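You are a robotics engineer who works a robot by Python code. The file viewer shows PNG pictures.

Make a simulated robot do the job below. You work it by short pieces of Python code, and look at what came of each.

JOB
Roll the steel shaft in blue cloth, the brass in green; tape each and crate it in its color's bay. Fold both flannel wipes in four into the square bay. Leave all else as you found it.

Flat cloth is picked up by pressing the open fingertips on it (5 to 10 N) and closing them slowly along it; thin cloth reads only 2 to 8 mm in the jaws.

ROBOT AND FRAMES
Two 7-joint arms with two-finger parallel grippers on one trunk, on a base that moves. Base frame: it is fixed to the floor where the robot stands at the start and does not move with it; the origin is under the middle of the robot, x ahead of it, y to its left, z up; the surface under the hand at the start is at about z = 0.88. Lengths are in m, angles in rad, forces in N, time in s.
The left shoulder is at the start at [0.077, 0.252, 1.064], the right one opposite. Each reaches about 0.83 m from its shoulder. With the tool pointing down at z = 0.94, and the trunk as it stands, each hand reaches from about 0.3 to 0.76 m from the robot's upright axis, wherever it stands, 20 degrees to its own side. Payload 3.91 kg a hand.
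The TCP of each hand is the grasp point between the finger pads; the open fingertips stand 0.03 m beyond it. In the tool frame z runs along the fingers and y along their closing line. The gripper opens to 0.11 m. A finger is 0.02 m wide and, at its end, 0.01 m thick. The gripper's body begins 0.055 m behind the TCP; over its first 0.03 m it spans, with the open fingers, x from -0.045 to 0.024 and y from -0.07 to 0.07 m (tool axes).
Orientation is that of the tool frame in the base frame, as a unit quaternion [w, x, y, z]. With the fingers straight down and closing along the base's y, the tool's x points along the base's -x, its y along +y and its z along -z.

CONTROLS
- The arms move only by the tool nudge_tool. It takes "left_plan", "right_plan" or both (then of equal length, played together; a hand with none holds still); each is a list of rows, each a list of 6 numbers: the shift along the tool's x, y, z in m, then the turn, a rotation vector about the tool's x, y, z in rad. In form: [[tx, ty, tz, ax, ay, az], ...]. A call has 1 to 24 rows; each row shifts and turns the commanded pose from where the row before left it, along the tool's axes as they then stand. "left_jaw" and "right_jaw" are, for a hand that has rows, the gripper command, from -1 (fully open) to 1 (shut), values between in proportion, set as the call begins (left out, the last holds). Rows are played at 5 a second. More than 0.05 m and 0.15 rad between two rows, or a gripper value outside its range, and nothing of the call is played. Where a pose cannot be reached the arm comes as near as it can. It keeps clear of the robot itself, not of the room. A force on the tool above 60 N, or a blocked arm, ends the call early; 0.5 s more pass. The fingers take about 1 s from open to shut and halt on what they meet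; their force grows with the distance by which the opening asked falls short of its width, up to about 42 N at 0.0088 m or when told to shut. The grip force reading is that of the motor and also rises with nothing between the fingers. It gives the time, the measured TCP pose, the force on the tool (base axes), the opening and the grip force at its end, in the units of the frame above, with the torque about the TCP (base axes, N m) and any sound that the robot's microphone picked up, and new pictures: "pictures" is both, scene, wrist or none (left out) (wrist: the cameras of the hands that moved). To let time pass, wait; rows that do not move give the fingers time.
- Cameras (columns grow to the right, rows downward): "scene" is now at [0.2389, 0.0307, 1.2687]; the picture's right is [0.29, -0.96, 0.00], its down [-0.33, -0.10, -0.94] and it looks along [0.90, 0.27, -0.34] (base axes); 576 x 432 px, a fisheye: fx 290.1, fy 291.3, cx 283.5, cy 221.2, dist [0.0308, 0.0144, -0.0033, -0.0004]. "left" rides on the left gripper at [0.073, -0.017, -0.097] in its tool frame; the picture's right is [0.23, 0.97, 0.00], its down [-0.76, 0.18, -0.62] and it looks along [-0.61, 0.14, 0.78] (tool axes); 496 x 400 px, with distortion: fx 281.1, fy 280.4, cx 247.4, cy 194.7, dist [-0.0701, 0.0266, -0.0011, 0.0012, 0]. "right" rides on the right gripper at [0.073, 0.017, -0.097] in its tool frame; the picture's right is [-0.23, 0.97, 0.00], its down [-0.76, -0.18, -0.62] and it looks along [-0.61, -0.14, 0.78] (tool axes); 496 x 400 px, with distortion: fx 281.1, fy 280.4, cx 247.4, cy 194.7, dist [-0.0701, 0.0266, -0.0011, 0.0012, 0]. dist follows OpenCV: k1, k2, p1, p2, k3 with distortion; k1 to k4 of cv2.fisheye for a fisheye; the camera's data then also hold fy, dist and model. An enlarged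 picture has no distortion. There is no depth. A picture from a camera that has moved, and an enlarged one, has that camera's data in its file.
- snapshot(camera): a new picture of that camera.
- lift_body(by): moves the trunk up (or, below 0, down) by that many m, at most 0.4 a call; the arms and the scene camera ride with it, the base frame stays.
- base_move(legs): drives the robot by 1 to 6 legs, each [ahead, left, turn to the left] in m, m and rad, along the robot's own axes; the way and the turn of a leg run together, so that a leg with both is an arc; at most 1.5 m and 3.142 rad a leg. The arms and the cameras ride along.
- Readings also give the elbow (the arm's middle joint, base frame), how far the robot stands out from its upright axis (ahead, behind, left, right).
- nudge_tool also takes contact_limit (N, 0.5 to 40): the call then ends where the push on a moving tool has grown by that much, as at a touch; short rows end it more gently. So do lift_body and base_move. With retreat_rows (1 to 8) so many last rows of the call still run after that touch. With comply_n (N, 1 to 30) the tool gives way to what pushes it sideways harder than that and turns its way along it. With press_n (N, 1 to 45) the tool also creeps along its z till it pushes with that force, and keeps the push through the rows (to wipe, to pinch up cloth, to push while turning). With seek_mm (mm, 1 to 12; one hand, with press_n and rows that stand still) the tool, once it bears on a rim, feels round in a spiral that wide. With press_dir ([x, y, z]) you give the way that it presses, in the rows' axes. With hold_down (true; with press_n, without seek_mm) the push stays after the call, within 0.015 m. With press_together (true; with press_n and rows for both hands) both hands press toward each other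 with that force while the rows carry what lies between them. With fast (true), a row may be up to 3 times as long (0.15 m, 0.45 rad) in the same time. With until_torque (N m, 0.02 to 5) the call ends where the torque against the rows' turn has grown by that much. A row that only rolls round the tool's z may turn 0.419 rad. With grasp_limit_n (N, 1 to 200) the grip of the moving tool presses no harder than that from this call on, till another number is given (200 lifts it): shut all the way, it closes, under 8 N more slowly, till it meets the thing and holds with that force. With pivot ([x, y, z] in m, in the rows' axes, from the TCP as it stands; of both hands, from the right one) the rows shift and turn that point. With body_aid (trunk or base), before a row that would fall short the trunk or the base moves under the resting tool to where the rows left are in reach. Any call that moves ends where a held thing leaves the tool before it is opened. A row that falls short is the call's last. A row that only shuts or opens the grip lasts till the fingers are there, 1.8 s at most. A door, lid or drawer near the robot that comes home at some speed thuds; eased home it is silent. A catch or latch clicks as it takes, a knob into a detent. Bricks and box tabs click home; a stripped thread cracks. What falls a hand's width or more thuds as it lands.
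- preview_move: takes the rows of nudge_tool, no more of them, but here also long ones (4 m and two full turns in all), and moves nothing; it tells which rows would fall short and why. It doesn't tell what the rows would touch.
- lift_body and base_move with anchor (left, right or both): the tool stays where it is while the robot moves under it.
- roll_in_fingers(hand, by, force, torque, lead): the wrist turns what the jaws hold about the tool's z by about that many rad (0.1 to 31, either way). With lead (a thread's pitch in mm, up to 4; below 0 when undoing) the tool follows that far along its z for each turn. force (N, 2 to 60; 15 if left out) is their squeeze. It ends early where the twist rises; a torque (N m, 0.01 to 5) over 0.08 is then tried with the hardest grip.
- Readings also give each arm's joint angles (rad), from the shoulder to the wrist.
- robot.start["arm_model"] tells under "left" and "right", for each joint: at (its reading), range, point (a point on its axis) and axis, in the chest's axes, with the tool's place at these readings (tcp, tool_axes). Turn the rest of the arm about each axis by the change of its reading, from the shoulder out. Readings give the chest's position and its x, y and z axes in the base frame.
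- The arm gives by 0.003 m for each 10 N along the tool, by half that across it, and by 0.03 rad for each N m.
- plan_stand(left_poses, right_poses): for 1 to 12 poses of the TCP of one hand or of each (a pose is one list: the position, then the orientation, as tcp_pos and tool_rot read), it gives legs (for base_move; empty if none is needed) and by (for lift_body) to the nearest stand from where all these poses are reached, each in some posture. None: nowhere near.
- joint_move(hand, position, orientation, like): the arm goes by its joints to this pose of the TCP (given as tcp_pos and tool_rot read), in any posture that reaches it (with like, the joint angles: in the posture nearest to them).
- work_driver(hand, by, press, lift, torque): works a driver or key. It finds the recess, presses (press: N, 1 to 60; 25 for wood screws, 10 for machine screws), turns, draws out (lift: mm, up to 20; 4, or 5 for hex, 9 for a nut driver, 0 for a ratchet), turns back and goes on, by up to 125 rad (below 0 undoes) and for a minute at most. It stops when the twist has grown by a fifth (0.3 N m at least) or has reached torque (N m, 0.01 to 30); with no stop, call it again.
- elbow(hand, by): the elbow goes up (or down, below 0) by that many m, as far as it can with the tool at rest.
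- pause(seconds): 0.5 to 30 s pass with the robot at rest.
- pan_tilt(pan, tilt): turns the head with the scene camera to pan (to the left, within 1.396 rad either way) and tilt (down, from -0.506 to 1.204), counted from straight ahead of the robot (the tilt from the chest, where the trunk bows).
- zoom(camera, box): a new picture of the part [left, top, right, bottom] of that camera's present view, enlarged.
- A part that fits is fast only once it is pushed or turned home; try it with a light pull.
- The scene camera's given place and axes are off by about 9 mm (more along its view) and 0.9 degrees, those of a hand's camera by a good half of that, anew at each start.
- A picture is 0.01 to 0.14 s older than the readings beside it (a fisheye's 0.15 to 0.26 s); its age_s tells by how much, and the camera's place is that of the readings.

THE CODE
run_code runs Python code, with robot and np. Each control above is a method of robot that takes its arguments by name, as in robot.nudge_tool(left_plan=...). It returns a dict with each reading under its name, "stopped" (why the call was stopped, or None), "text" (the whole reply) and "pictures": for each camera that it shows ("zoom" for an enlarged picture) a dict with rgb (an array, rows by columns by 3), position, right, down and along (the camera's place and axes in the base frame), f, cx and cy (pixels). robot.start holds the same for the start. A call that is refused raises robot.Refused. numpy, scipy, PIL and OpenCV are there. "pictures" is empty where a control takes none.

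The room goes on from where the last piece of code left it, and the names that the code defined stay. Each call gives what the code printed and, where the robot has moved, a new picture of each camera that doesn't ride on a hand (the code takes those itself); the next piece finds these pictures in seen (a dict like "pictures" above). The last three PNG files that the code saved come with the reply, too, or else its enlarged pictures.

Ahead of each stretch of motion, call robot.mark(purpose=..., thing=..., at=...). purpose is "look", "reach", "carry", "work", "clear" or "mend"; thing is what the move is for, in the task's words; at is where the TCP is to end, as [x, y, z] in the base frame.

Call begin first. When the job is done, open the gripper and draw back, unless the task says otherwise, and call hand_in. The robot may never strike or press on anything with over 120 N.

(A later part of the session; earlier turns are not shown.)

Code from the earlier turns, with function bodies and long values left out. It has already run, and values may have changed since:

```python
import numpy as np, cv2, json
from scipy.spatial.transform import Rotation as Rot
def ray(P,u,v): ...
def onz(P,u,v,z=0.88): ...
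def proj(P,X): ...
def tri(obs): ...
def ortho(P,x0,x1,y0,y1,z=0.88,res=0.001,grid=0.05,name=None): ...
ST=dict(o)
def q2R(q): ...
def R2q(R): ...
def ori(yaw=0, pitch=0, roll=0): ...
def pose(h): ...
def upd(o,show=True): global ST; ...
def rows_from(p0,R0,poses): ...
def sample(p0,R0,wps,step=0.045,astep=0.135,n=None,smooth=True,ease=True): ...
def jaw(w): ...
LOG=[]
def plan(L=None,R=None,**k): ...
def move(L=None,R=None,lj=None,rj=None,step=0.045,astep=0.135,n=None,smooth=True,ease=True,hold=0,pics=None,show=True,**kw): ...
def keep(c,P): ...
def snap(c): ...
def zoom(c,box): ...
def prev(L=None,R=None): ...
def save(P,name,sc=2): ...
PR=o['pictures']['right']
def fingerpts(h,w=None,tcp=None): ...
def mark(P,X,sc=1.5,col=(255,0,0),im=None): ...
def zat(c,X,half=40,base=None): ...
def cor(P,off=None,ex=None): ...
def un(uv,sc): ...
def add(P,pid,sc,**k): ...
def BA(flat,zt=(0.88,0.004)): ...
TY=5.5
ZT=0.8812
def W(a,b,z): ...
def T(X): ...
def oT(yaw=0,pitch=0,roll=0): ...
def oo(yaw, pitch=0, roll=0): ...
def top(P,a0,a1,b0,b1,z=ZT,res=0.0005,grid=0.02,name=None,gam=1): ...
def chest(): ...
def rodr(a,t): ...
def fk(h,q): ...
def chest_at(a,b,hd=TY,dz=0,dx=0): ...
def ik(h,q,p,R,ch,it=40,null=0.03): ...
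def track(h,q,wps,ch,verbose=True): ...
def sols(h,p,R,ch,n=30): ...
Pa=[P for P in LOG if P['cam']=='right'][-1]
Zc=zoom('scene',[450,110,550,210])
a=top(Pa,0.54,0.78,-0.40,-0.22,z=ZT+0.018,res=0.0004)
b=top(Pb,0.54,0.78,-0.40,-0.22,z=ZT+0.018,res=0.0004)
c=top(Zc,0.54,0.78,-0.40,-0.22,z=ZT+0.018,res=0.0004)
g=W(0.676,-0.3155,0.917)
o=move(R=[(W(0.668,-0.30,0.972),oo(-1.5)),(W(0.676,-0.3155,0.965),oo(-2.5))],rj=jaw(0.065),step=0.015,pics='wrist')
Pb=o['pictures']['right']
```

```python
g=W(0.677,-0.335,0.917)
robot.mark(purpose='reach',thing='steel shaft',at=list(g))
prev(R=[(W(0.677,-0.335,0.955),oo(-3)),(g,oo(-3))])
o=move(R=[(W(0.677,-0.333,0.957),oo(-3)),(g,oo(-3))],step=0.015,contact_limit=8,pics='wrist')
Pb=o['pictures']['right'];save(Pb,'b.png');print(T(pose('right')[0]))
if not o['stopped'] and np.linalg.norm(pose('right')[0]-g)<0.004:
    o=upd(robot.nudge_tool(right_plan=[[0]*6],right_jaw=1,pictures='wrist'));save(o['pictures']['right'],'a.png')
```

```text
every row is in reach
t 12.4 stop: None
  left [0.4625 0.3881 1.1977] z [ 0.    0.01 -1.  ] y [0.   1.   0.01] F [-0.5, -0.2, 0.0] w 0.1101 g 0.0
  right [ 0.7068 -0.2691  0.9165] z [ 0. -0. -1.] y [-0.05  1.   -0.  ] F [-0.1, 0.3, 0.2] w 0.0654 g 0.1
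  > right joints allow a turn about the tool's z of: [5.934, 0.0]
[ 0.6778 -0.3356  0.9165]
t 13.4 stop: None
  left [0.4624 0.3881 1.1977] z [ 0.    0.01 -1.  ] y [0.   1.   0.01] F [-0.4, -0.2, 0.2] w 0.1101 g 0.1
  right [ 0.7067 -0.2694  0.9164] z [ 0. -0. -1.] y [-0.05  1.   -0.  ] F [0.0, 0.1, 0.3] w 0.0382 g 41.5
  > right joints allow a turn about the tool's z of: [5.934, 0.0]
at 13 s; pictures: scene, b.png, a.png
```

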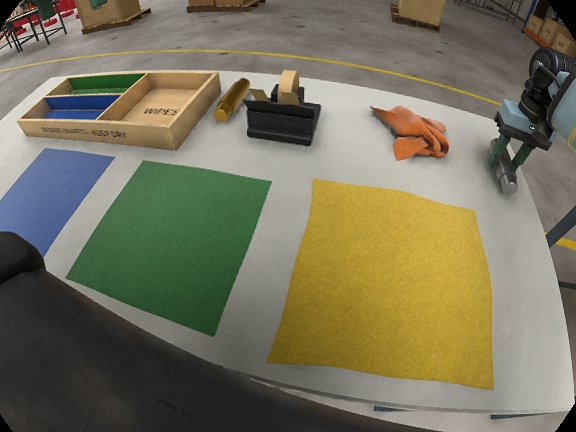

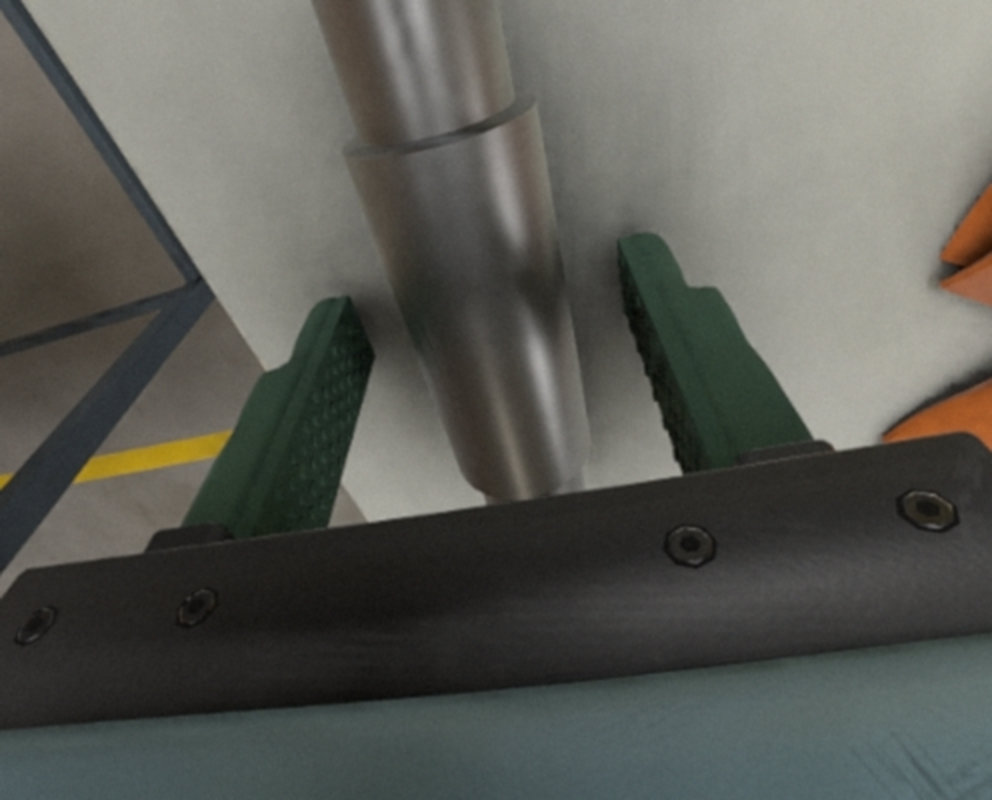

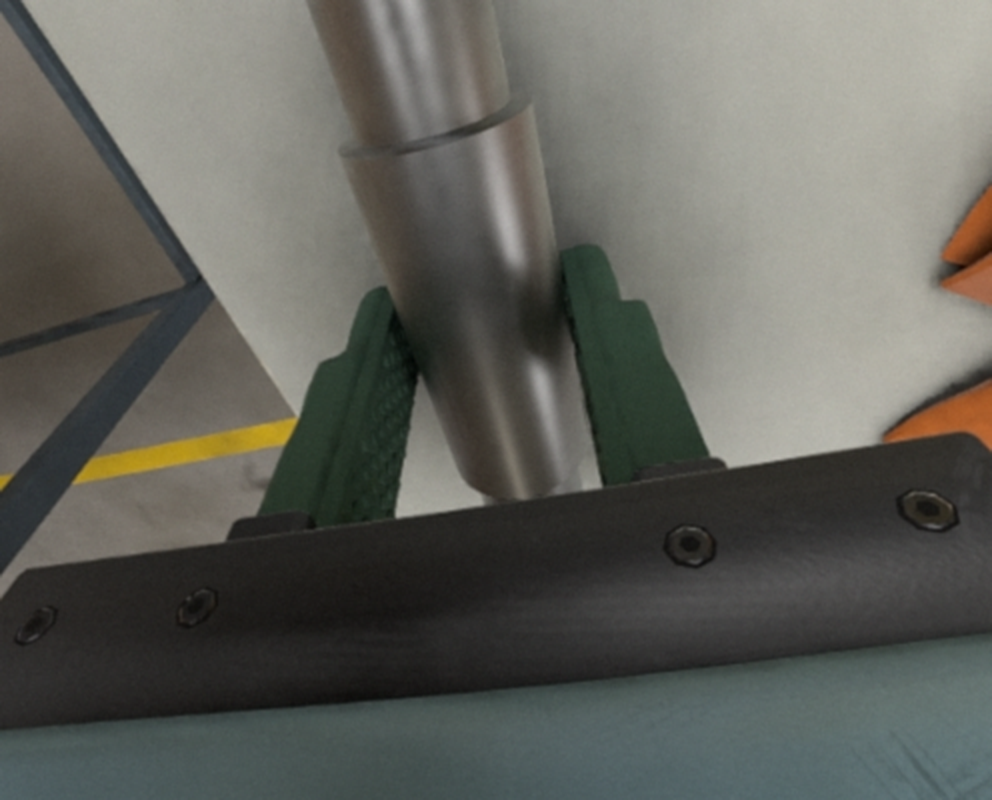

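```python
e=np.array([0.48,-0.02,0.99])
robot.mark(purpose='carry',thing='steel shaft',at=list(e))
wp=[(W(0.67,-0.33,0.97),oo(-5)),(W(0.58,-0.23,1.0),oo(-45)),(e,ori(-90))]
prev(R=wp)
o=move(R=wp,pics='wrist')
save(o['pictures']['right'],'b.png');print(o['right_joint angles'],o['right_moment'])
robot.mark(purpose='look',thing='floor on the way to the blue cloth',at=list(e))
o=upd(robot.pan_tilt(pan=1.3,tilt=0.9));print(o['head pan, tilt'])
save(keep('scene',o['pictures']['scene']),'a.png')
```

```text
every row is in reach
t 16.7 stop: None
  left [0.4631 0.3881 1.1973] z [ 0.    0.01 -1.  ] y [0.   1.   0.01] F [-0.3, 0.0, -0.2] w 0.1101 g 0.0
  right [ 0.4807 -0.0186  0.989 ] z [-0. -0. -1.] y [ 1. -0. -0.] F [0.0, 0.1, -11.1] w 0.0382 g 41.9
  > right joints allow a turn about the tool's z of: [3.491, -2.793]
[2.47, 0.272, -1.644, 1.642, -1.244, 1.569, -0.211] [-0.06, -0.01, 0.0]
t 18.3 stop: None
  left [0.4632 0.3881 1.1973] z [ 0.    0.01 -1.  ] y [0.   1.   0.01] F [-0.2, 0.0, 0.0] w 0.1101 g 0.0
  right [ 0.481  -0.0189  0.989 ] z [-0.  0. -1.] y [ 1.  0. -0.] F [-0.2, 0.2, -10.7] w 0.0382 g 41.7
[1.299, 0.902]
at 18 s; pictures: scene, b.png, a.png
```

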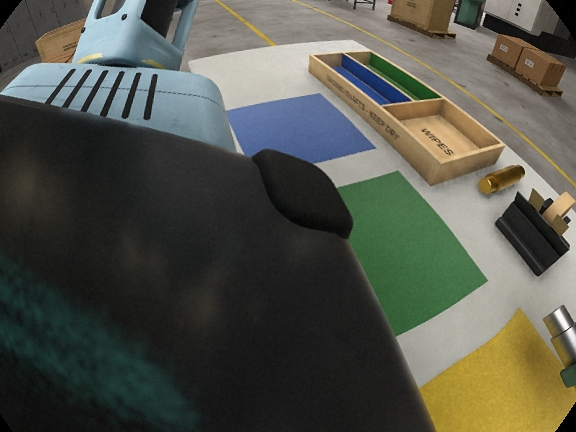

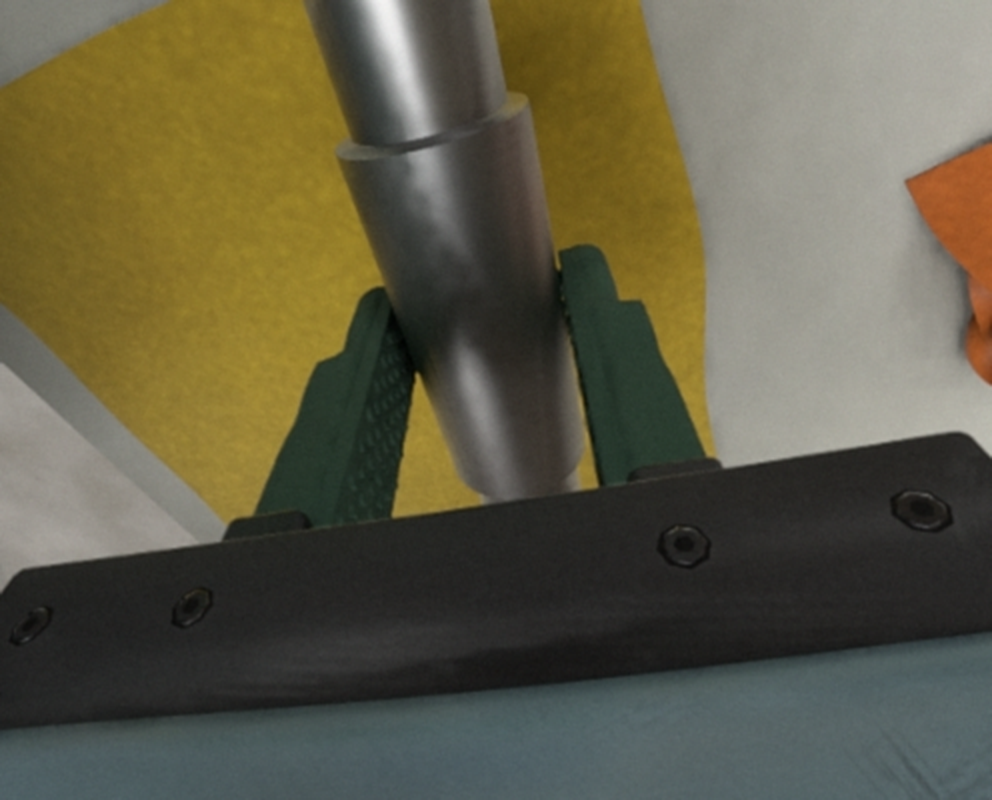

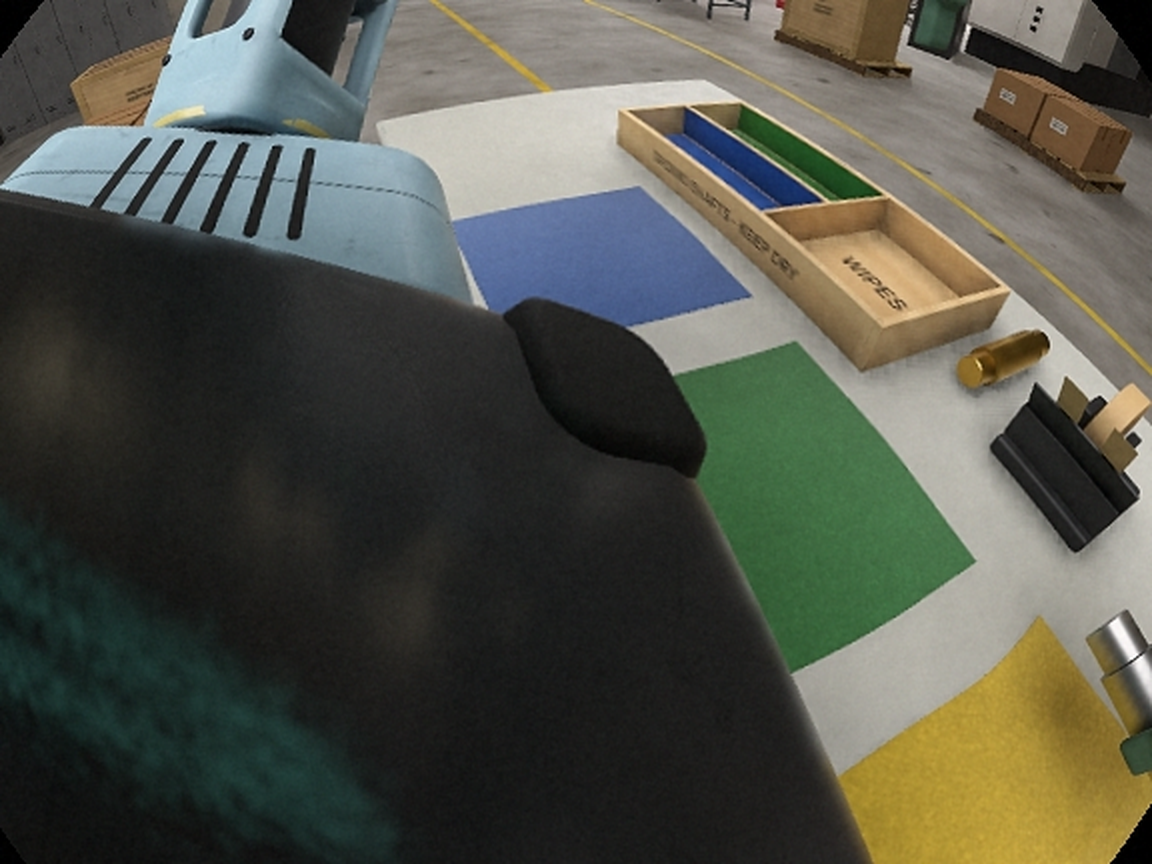

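```python
def leg_to(x0,y0,h0,x1,y1,h1):
    d=Rot.from_euler('z',-h0).apply([x1-x0,y1-y0,0])[:2];th=h1-h0
    if abs(th)>1e-4:
        A=np.array([[np.sin(th),np.cos(th)-1],[1-np.cos(th),np.sin(th)]])/th;d=np.linalg.solve(A,d)
    return [float(d[0]),float(d[1]),float(th)]
def drive(*pts,**k):
    cur=list(ST['robot x, y, heading']);legs=[]
    for a,b in pts:
        t=[*W(a,b,0)[:2],np.radians(TY)];legs.append(leg_to(*cur,*t));cur=t
    o=upd(robot.base_move(legs=legs,**k));x,y,h=o['robot x, y, heading'];print('base',T([x,y,0]),np.degrees(h))
    if 'scene' in o['pictures']: keep('scene',o['pictures']['scene'])
    return o
robot.mark(purpose='carry',thing='steel shaft',at=list(W(0.36,0.48,0.99)))
o=drive((-0.12,0.08),(-0.12,0.50))
robot.mark(purpose='look',thing='blue cloth',at=list(pose('right')[0]))
o=upd(robot.pan_tilt(pan=0.0,tilt=0.95));S=keep('scene',o['pictures']['scene']);save(S,'a.png');top(S,0.2,0.8,0.2,0.9,res=0.0007,name='b.png')
print(T(pose('right')[0]),T(pose('left')[0]))
```

```text
t 23.3 stop: None
  left [0.249  0.9224 1.1973] z [ 0.    0.01 -1.  ] y [-0.1   0.99  0.01] F [-0.3, 0.2, -0.1] w 0.1101 g 0.1
  right [0.3089 0.5194 0.9894] z [-0. -0. -1.] y [ 0.99  0.1  -0.  ] F [-0.2, 0.2, -10.7] w 0.0382 g 41.7
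base [-0.1261  0.5017  0.    ] 5.901465289847479
t 25.2 stop: None
  left [0.2491 0.9214 1.1973] z [ 0.    0.01 -1.  ] y [-0.1   0.99  0.01] F [-0.4, -0.1, -0.1] w 0.1101 g 0.1
  right [0.3089 0.5182 0.9894] z [-0. -0. -1.] y [ 0.99  0.1  -0.  ] F [-0.1, 0.3, -10.6] w 0.0382 g 41.7
[0.3571 0.4862 0.9894] [0.3363 0.8933 1.1973]
at 25 s; pictures: scene, a.png, b.png
```

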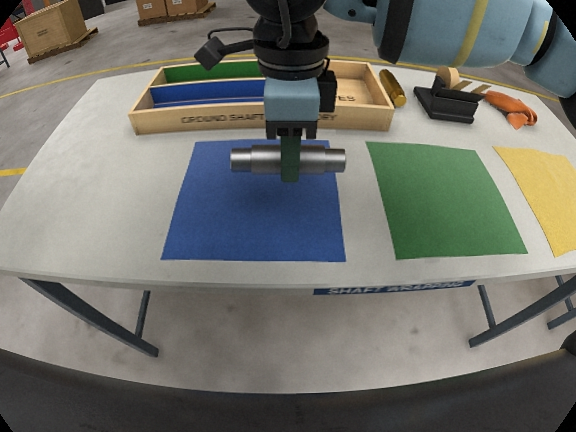

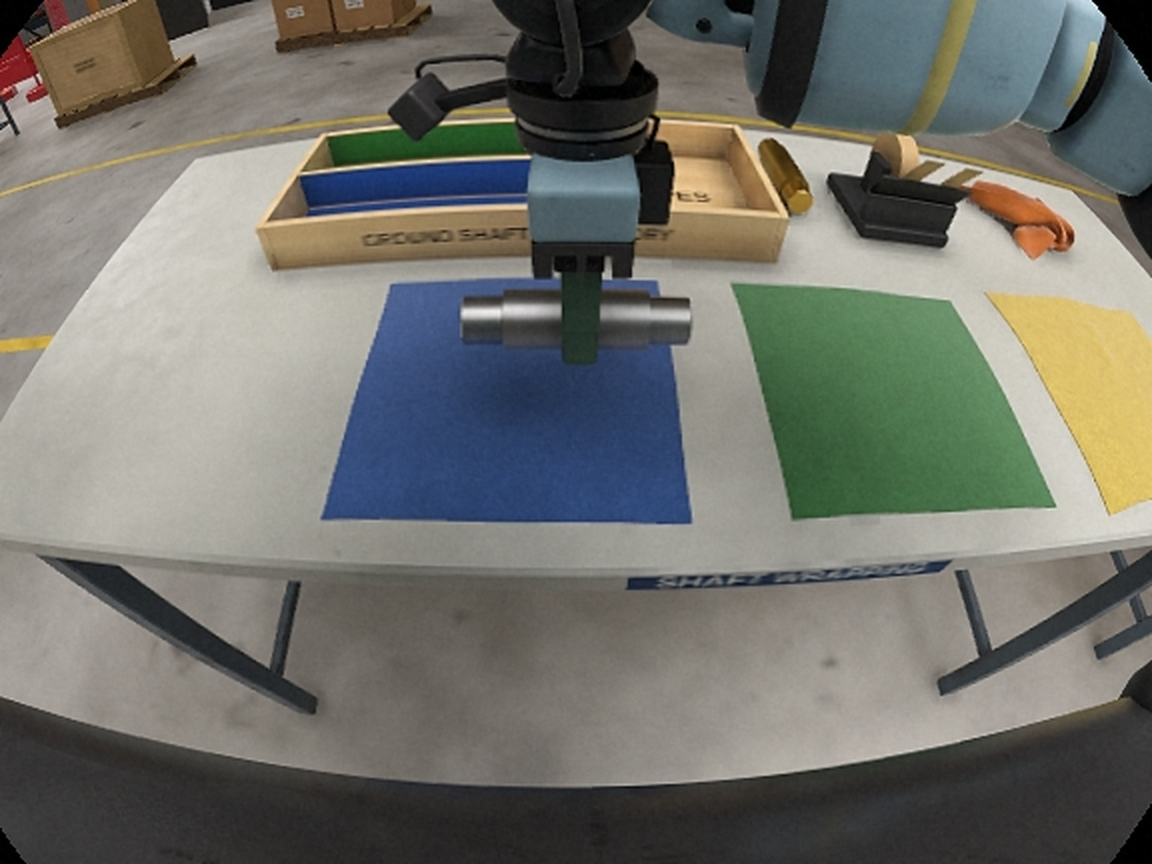

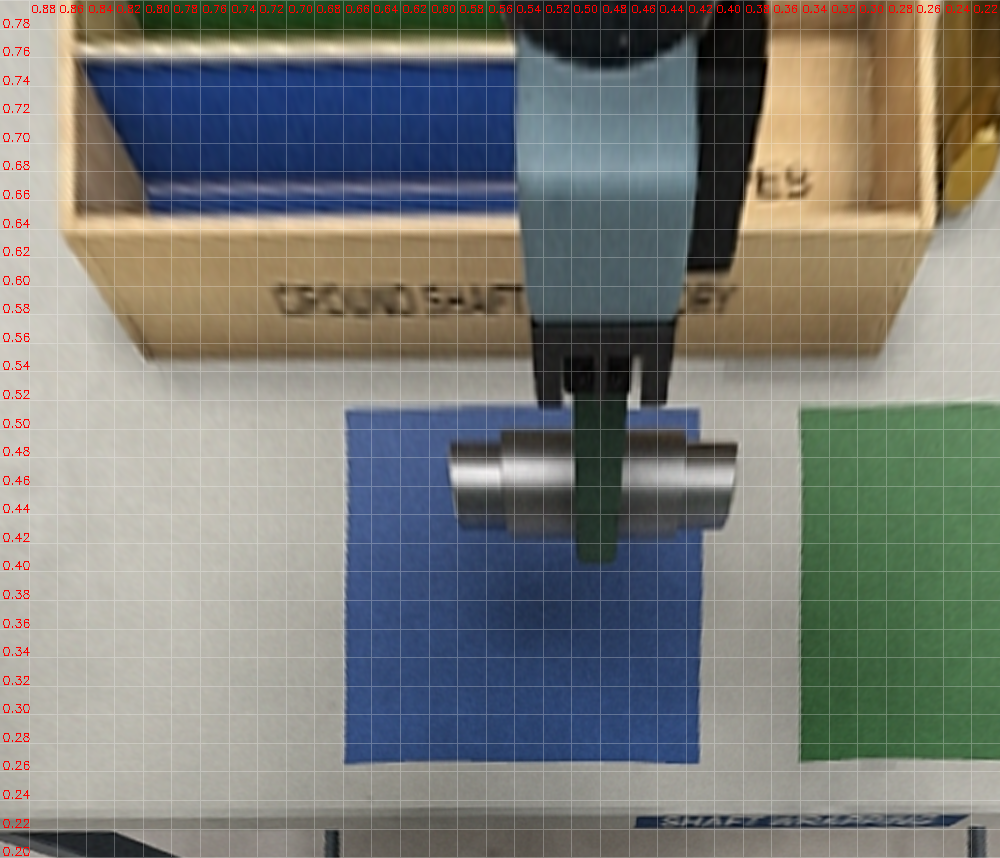

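```python
g=W(0.381,0.5315,0.914)
robot.mark(purpose='carry',thing='steel shaft',at=list(g))
o=move(R=[(W(0.376,0.522,0.96),oo(-90)),(W(0.381,0.5315,0.928),oo(-90))],step=0.03,show=False)
o=move(R=[(g,oo(-90))],step=0.004,ease=False,contact_limit=7,pics='wrist')
print(T(pose('right')[0]));save(o['pictures']['right'],'a.png')
Z=zoom('scene',[200,150,340,255]);save(Z,'b.png',1.5)
```

```text
t 28.1 stop: stopped in row 4 (right hand): the force on the tool changed by as much as was asked; the commanded pose now lies on the row's line, as far along as the tool got
  left [0.249  0.9215 1.1973] z [ 0.    0.01 -1.  ] y [-0.1   0.99  0.01] F [-0.5, -0.3, 0.1] w 0.1101 g 0.0
  right [0.3283 0.5654 0.9193] z [ 0.  0. -1.] y [1.   0.09 0.  ] F [1.5, 0.6, -8.0] w 0.0382 g 42.1
  > right joints allow a turn about the tool's z of: [3.316, -2.793]
  > stopped in row 4 (right hand): the force on the tool changed by as much as was asked; the commanded pose now lies on the row's line, as far along as the tool got
[0.381  0.5313 0.9193]
at 28 s; pictures: scene, a.png, b.png
```

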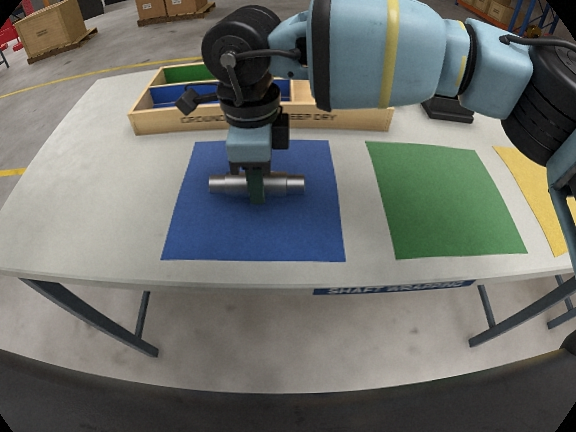

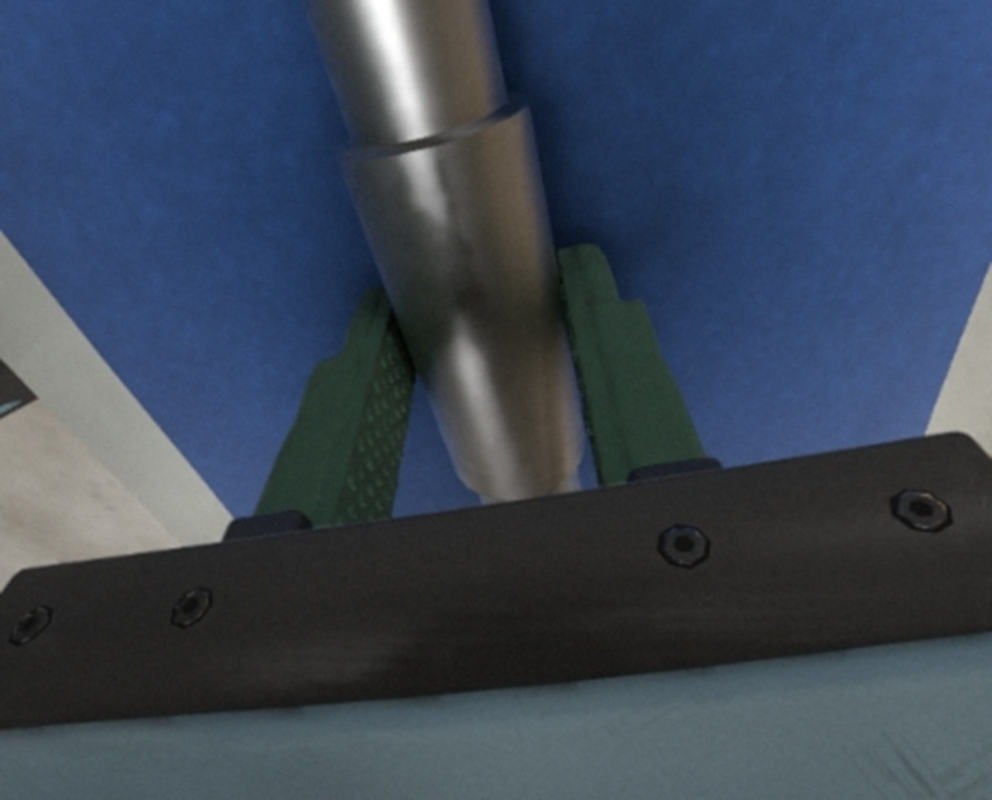

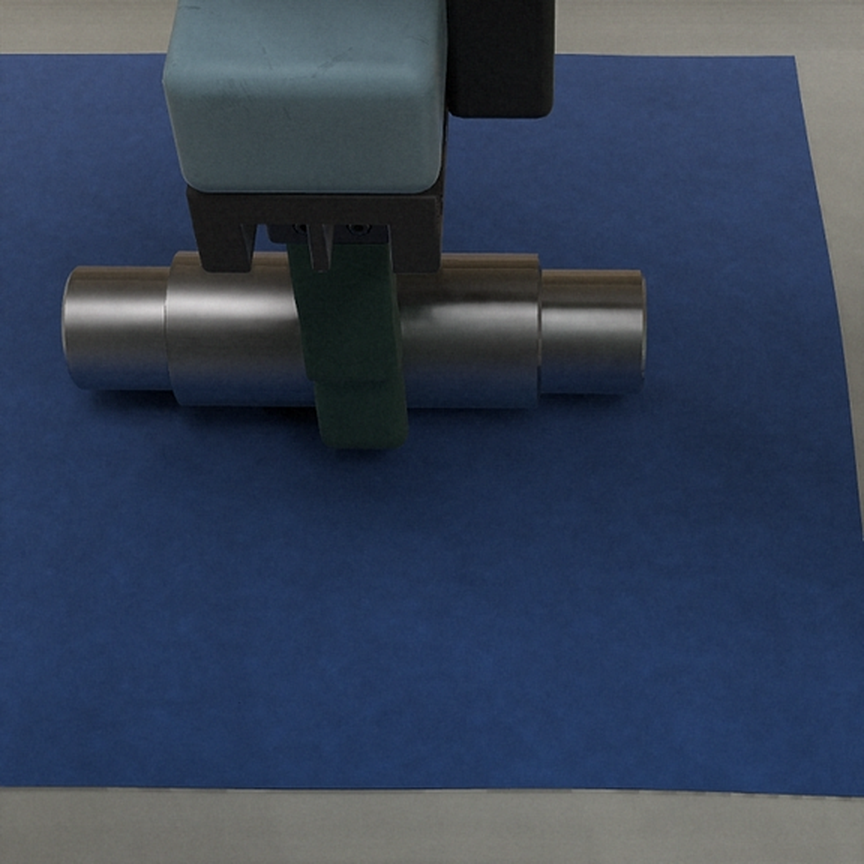

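```python
robot.mark(purpose='clear',thing='steel shaft',at=list(W(0.375,0.528,0.965)))
rows=[[0,0,0.0015,0,0,0],[0]*6,[0,0,-0.015,0,0,0],[0,-0.003,-0.033,0,0,0]]
o=upd(robot.nudge_tool(right_plan=rows,right_jaw=jaw(0.05)),False)
pr=W(0.291,0.447,0.935);pl=W(0.291,0.622,0.96)
robot.mark(purpose='reach',thing='blue cloth',at=list(pr))
o=move(R=[(W(0.325,0.48,0.965),oo(-90)),(pr,oo(-90))],rj=jaw(0.03),step=0.035,pics='wrist');print(o['right_joint angles'])
ch=chest()
q,e,el=ik('left',[2.4,0.3,-1.8,1.9,1.8,-1.4,-0.1],pl,oo(-90),ch,it=60);print(q,e,T(el))
S=snap('scene');top(S,0.22,0.56,0.36,0.72,z=ZT+0.02,res=0.0005,name='b.png')
```

```text
t 30.8 stop: None
  left [0.2484 0.9213 1.1977] z [ 0.    0.01 -1.  ] y [-0.1   0.99  0.01] F [-0.9, 0.1, 0.1] w 0.1101 g 0.1
  right [0.2466 0.473  0.9347] z [ 0.  0. -1.] y [1.   0.09 0.  ] F [-0.1, 0.0, -0.1] w 0.0302 g 0.0
  > right joints allow a turn about the tool's z of: [3.316, -2.967]
[2.417, 0.431, -1.682, 2.009, -1.332, 1.47, -0.01]
[ 2.4907  0.6103 -1.6904  2.0849  1.8689 -1.5057 -0.131 ] 6.51830127339969e-05 [0.2224 0.9228 1.1611]
at 31 s; pictures: scene, b.png
```

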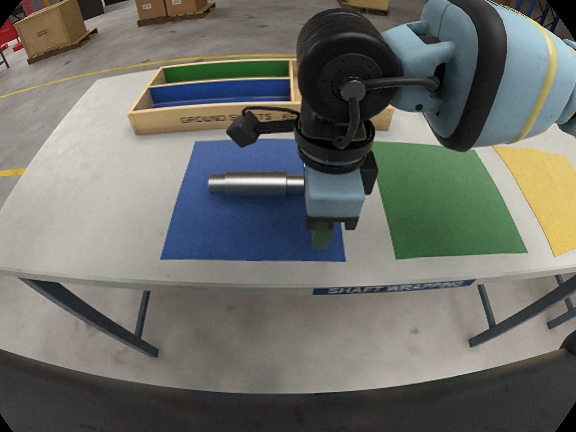

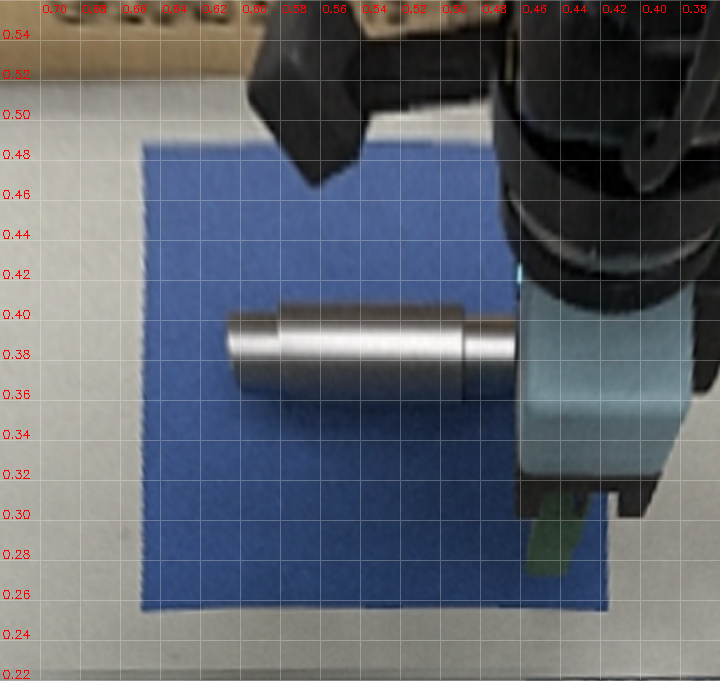

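```python
pl=W(0.291,0.65,1.0)
q,e,el=ik('left',q,pl,oo(-90),ch,it=60)
robot.mark(purpose='reach',thing='blue cloth',at=list(W(0.291,0.622,0.935)))
try:
    o=upd(robot.joint_move(hand='left',position=list(pl),orientation=R2q(oo(-90)),like=list(q)));print(o['left_joint angles'])
except robot.Refused as ex: print('refused',ex)
```

```text
t 36.7 stop: None
  left [0.2275 0.6747 1.0001] z [ 0. -0. -1.] y [1.  0.1 0. ] F [-0.3, 0.2, 0.1] w 0.1101 g 0.0
  right [0.2468 0.473  0.9348] z [-0. -0. -1.] y [ 1.    0.09 -0.  ] F [0.0, 0.2, -0.4] w 0.0302 g 0.0
[2.459, 0.693, -1.538, 2.077, 1.908, -1.656, -0.173]
at 37 s; pictures: scene
```

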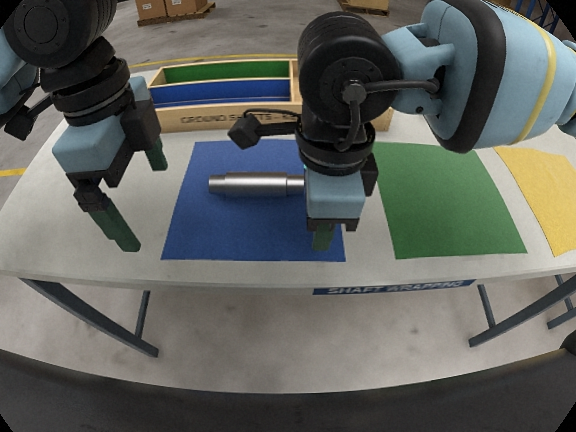

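```python
BL,BR=0.620,0.449
robot.mark(purpose='reach',thing='blue cloth',at=list(W(0.291,BL,0.92)))
prev(L=[(W(0.291,BL,0.94),oo(-90)),(W(0.291,BL,0.912),oo(-90))])
o=move(L=[(W(0.291,BL+0.002,0.945),oo(-90)),(W(0.291,BL,0.921),oo(-90))],R=[(W(0.291,BR,0.921),oo(-90))],lj=jaw(0.03),step=0.025,pics='wrist')
ims=[]
for h,b in(('left',BL),('right',BR)):
    Z=zat(h,W(0.29,b,ZT),80,o['pictures'][h]);ims.append(top(Z,0.24,0.34,b-0.05,b+0.06,z=ZT+0.001,res=0.0002,grid=0.01,gam=0.7));print(T(pose(h)[0]))
save(np.hstack(ims),'a.png',1)
def tipp(a,b,z,R,d=0.03): return (W(a,b,z)-R.apply([0,0,d]),R)
for p in(30,45):
    prev(L=[tipp(0.33,BL,0.94,oo(-90,-15)),tipp(0.40,BL,0.925,oo(-90,-p))],R=[tipp(0.33,BR,0.94,oo(-90,-15)),tipp(0.40,BR,0.925,oo(-90,-p))])
```

```text
every row is in reach
t 38.1 stop: None
  left [0.2295 0.6454 0.9205] z [-0.01 -0.   -1.  ] y [ 1.    0.1  -0.01] F [-0.2, -0.3, 0.3] w 0.0306 g 0.1
  right [0.2475 0.4748 0.9212] z [-0. -0. -1.] y [ 1.    0.09 -0.  ] F [-0.2, -0.3, -0.3] w 0.0302 g 0.1
  > left joints allow a turn about the tool's z of: [2.793, -3.142]
  > right joints allow a turn about the tool's z of: [3.316, -2.967]
[0.2903 0.6204 0.9205]
[0.2919 0.4489 0.9212]
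every row is in reach
right hand would fall short: row 2 (row 2: joint 6 at its end (1 is at the shoulder); short by 0.005 m and 0.035 rad; no clear posture reaches the last pose from here; it does with the base 0.1 m ahead and 0.0 to the left; it does with the tool turned by [0.157, -0.175, -0.122] rad about the base axes; with body_aid the robot looks for a place from which the rows are in reach)
at 38 s; pictures: scene, a.png
```

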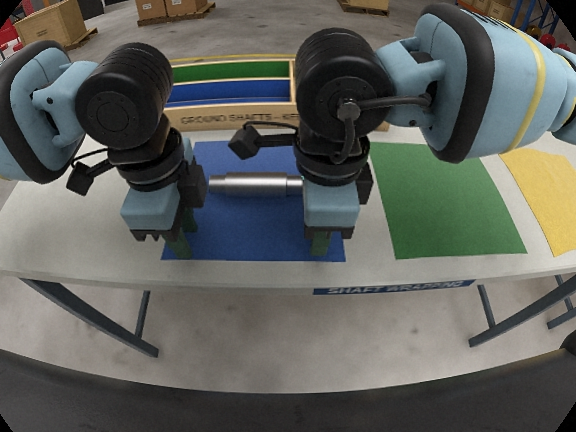

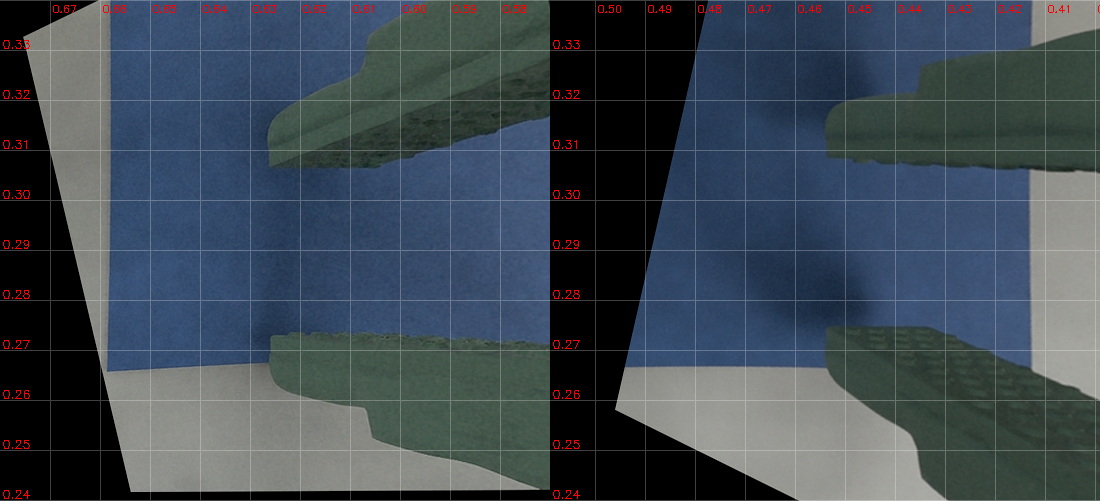

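```python
robot.mark(purpose='work',thing='blue cloth',at=list(W(0.30,BL,0.913)))
o=move(L=[(W(0.292,BL,0.916),oo(-90))],R=[(W(0.292,BR,0.916),oo(-90))],n=1,hold=4,press_n=7)
print(T(pose('left')[0]),T(pose('right')[0]))
if min(o['left_wrist_force'][2],o['right_wrist_force'][2])>4:
    rows=[[0,0.002,0,0,0,0]]*5+[[0]*6]*3
    o=upd(robot.nudge_tool(left_plan=rows,right_plan=rows,left_jaw=1,right_jaw=1,press_n=7,grasp_limit_n=7,pictures='wrist'))
    print(T(pose('left')[0]),T(pose('right')[0]))
    ims=[]
    for h in('left','right'):
        B=keep(h,o['pictures'][h]);ims.append(zat(h,pose(h)[0]+[0,0,-0.025],70,B)['rgb'])
    save((255*(np.hstack(ims)/255.)**0.7).astype(np.uint8),'a.png',1.2)
    Z=zoom('scene',[150,140,370,305]);save(Z,'b.png',1.5)
```

```text
t 39.4 stop: None
  left [0.2316 0.6451 0.9135] z [ 0. -0. -1.] y [1.  0.1 0. ] F [0.3, 0.2, 7.5] w 0.0299 g 1.1
  right [0.2478 0.475  0.9118] z [ 0.  0. -1.] y [1.  0.1 0. ] F [0.3, -1.4, 7.5] w 0.0301 g 0.1
  > left joints allow a turn about the tool's z of: [2.793, -3.142]
  > right joints allow a turn about the tool's z of: [3.316, -2.967]
[0.2924 0.6199 0.9135] [0.2922 0.4491 0.9118]
t 41.3 stop: None
  left [0.2413 0.6458 0.9135] z [ 0.01  0.   -1.  ] y [1.   0.1  0.01] F [0.5, 0.7, 6.5] w 0.0022 g 10.8
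  right [0.257  0.4763 0.9116] z [ 0.  0. -1.] y [0.99 0.1  0.  ] F [-1.6, -0.9, 7.5] w 0.0066 g 15.2
  > left joints allow a turn about the tool's z of: [2.793, -3.142]
  > right joints allow a turn about the tool's z of: [3.316, -2.967]
[0.3021 0.6197 0.9135] [0.3015 0.4495 0.9116]
at 41 s; pictures: scene, a.png, b.png
```

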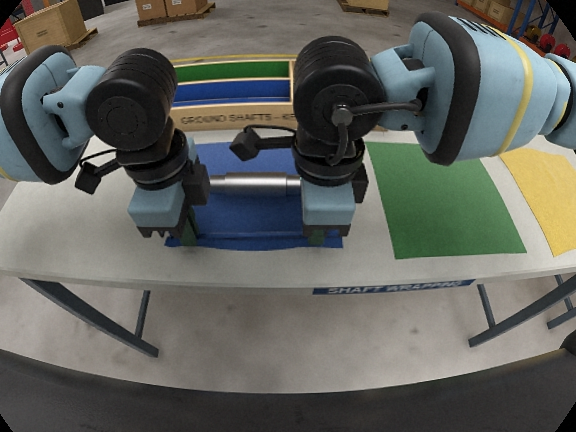

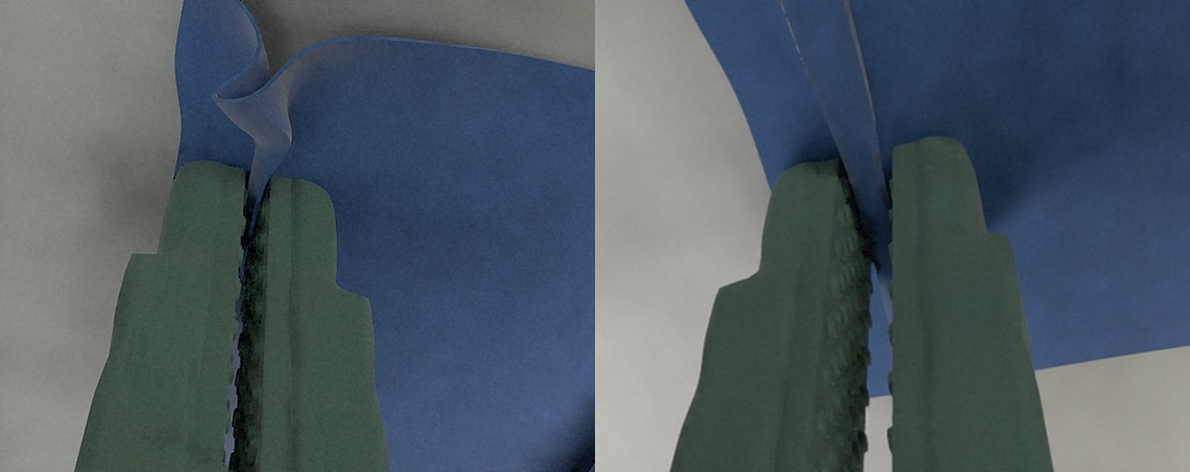

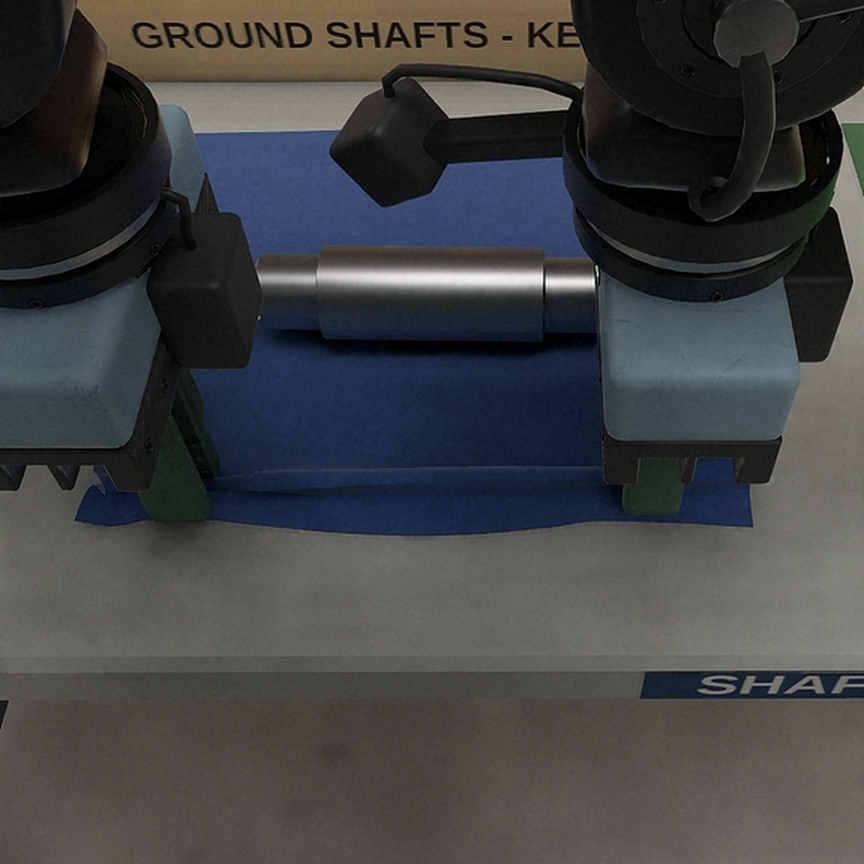

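```python
def flap_path(a_s,L,b,z0,phis,pmax=38,r=0.0195,yaw=-90):
    zc=z0+r;out=[]
    for f in phis:
        ph=np.radians(f);t=np.array([a_s-r*np.sin(ph),zc-r*np.cos(ph)])+(L-r*ph)*np.array([-np.cos(ph),np.sin(ph)])
        out.append(tipp(t[0],b,t[1],oo(yaw,-pmax*min(1,f/170))))
    return out
top(Z,0.26,0.46,0.42,0.64,z=ZT+0.02,res=0.0003,name='c.png',grid=0.01)
wl=flap_path(0.381,0.078,BL,0.8840,[20,45,70,100,130,165])+[tipp(0.403,BL,0.921,oo(-90,-38))]
wr=flap_path(0.381,0.078,BR,0.8825,[20,45,70,100,130,165])+[tipp(0.403,BR,0.9195,oo(-90,-38))]
print([T(w[0]+w[1].apply([0,0,0.03])).round(3) for w in wl])
prev(L=wl,R=wr)
```

```text
[array([0.307, 0.62 , 0.91 ]), array([0.323, 0.62 , 0.934]), array([0.344, 0.62 , 0.948]), array([0.369, 0.62 , 0.95 ]), array([0.388, 0.62 , 0.942]), array([0.397, 0.62 , 0.928]), array([0.403, 0.62 , 0.921])]
every row is in reach
at 41 s; pictures: scene, c.png
```

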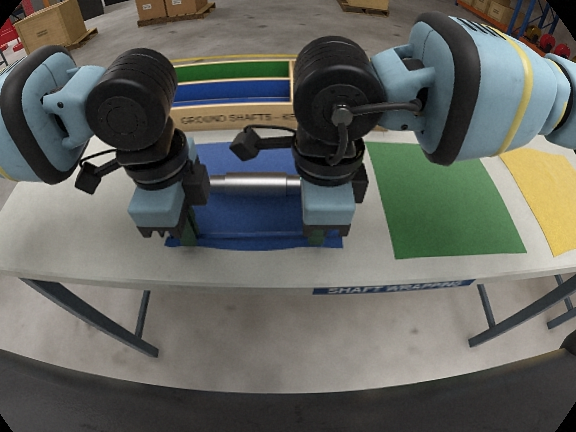

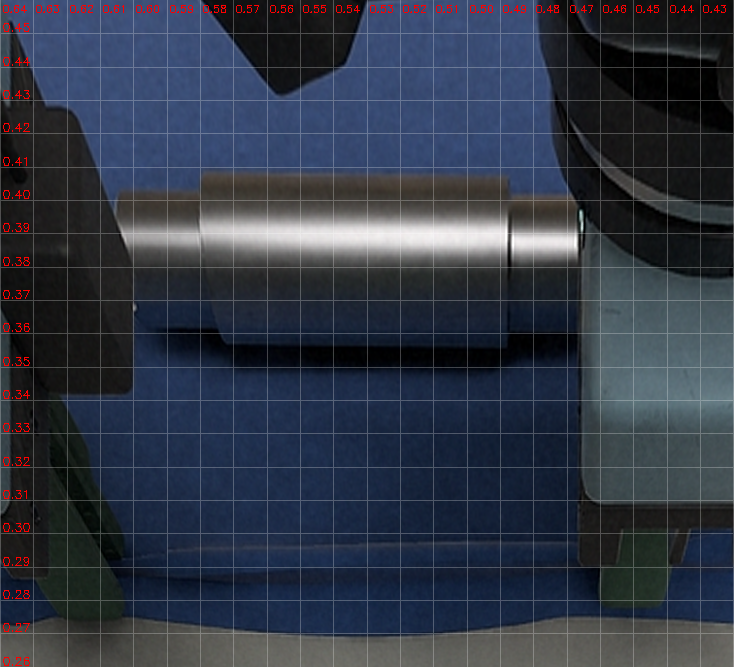

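```python
robot.mark(purpose='work',thing='blue cloth',at=list(wl[-1][0]))
o=move(L=wl,R=wr,lj=1,rj=1,step=0.018,astep=0.08,grasp_limit_n=25,pics='wrist')
def handzooms(o=None,name='a.png',half=100,hs=('left','right'),dz=0.03):
    ims=[]
    for h in hs:
        B=o['pictures'][h] if o and h in o['pictures'] else snap(h);B['cam']=h
        p,R=pose(h);ims.append(zat(h,p+R.apply([0,0,dz]),half,B)['rgb'])
    H=min(i.shape[0] for i in ims);save((255*(np.hstack([i[:H] for i in ims])/255.)**0.7).astype(np.uint8),name,1.3)
def szoom(X,half=80,name='b.png',sc=1.5,gam=0.75):
    Z=zat('scene',X,half);save((255*(Z['rgb']/255.)**gam).astype(np.uint8),name,sc);return Z
handzooms(o,half=130);Z=szoom(W(0.39,0.535,0.91),90)
```

```text
t 44.1 stop: None
  left [0.3596 0.6569 0.9415] z [-0.61 -0.06 -0.79] y [ 0.79  0.07 -0.61] F [-0.2, -2.2, 0.1] w 0.0021 g 25.9
  right [0.3757 0.4867 0.9412] z [-0.61 -0.06 -0.79] y [ 0.78  0.07 -0.62] F [-1.0, 1.3, -0.1] w 0.0022 g 26.0
  > left joints allow a turn about the tool's z of: [2.094, -4.014]
  > right joints allow a turn about the tool's z of: [4.014, -2.094]
at 44 s; pictures: scene, a.png, b.png
```

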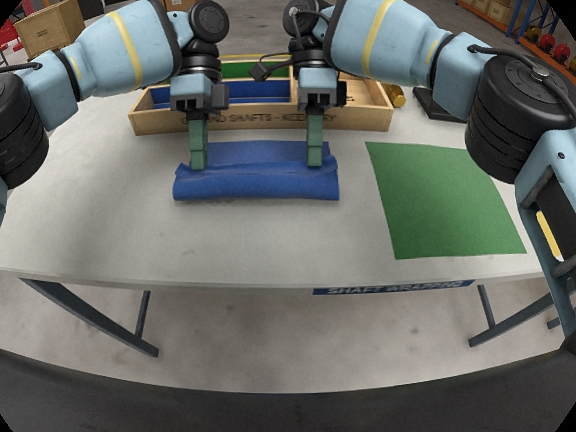

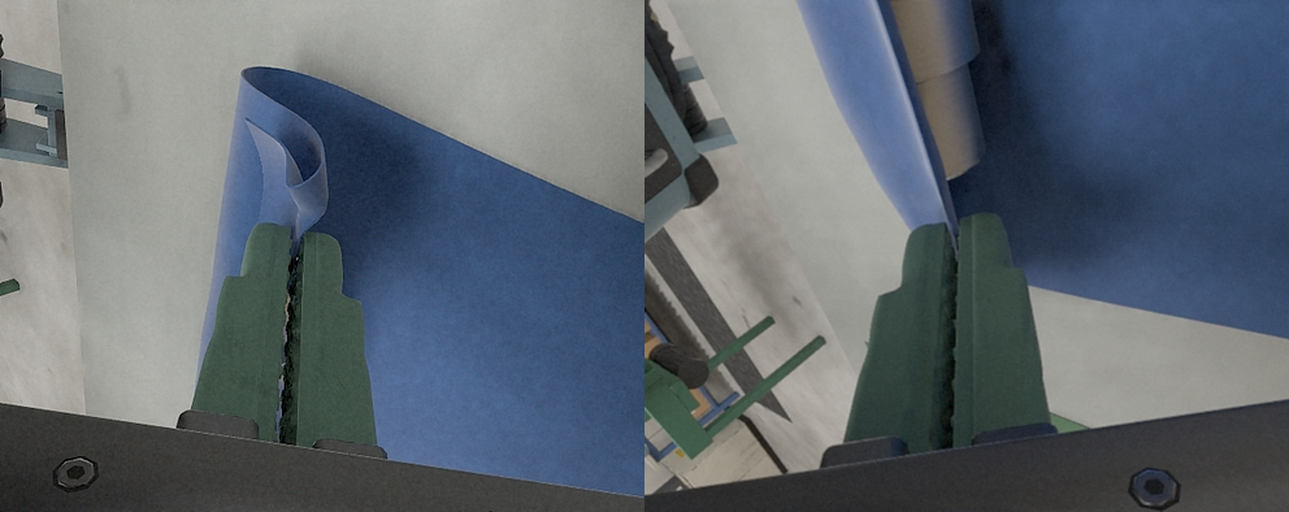

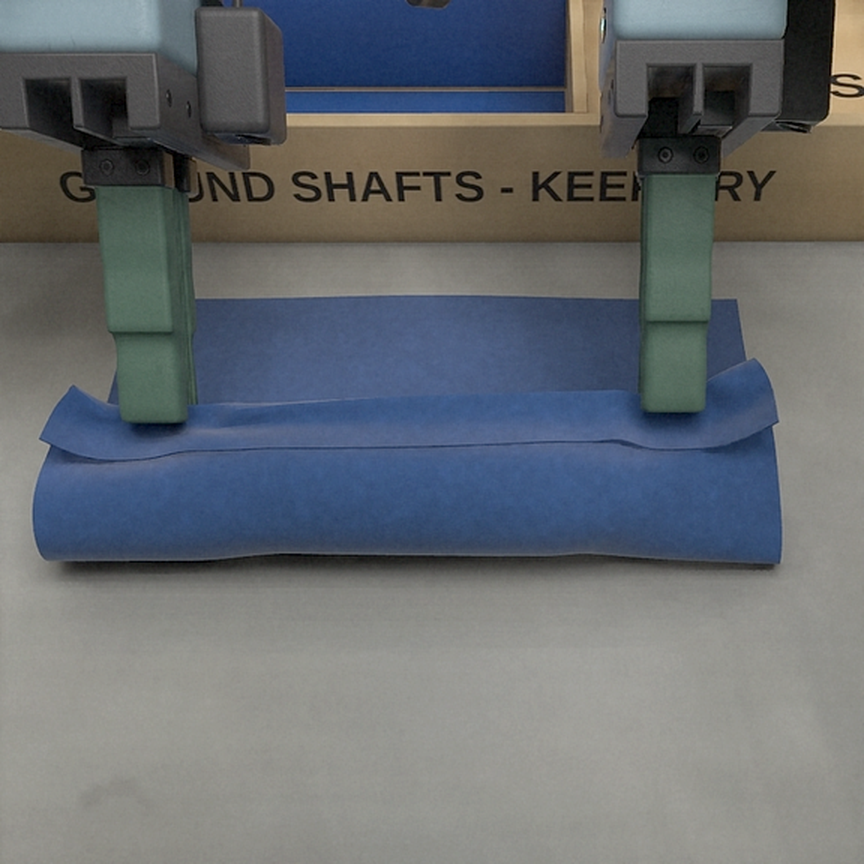

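```python
robot.mark(purpose='clear',thing='blue cloth',at=list(W(0.45,BR,0.975)))
rows=[[0,0,0,0,0,0],[0,0.002,-0.006,0,0,0],[0,0.002,-0.012,0,0,0],[0,0,-0.015,0,0,0],[0,0,-0.008,0,0,0]]
o=upd(robot.nudge_tool(left_plan=rows,right_plan=rows,left_jaw=jaw(0.025),right_jaw=jaw(0.025),grasp_limit_n=200,pictures='wrist'))
handzooms(o,half=130,dz=0.06);Z=szoom(W(0.39,0.535,0.91),90)
```

```text
t 46.0 stop: None
  left [0.3834 0.6596 0.9641] z [-0.61 -0.05 -0.79] y [ 0.78  0.08 -0.62] F [-0.3, 0.6, 0.0] w 0.0251 g 0.1
  right [0.3953 0.488  0.9578] z [-0.61 -0.06 -0.79] y [ 0.78  0.08 -0.62] F [-0.6, -0.2, -0.1] w 0.0253 g 0.1
  > right hand out of reach, approached as far as the arm can: row 4 (row 4: joint 3, 6 at its end (1 is at the shoulder); short by 0.008 m and 0.0 rad)
  > left joints allow a turn about the tool's z of: [1.92, -4.014]
  > right joints allow a turn about the tool's z of: [4.014, -1.92]
at 46 s; pictures: scene, a.png, b.png
```

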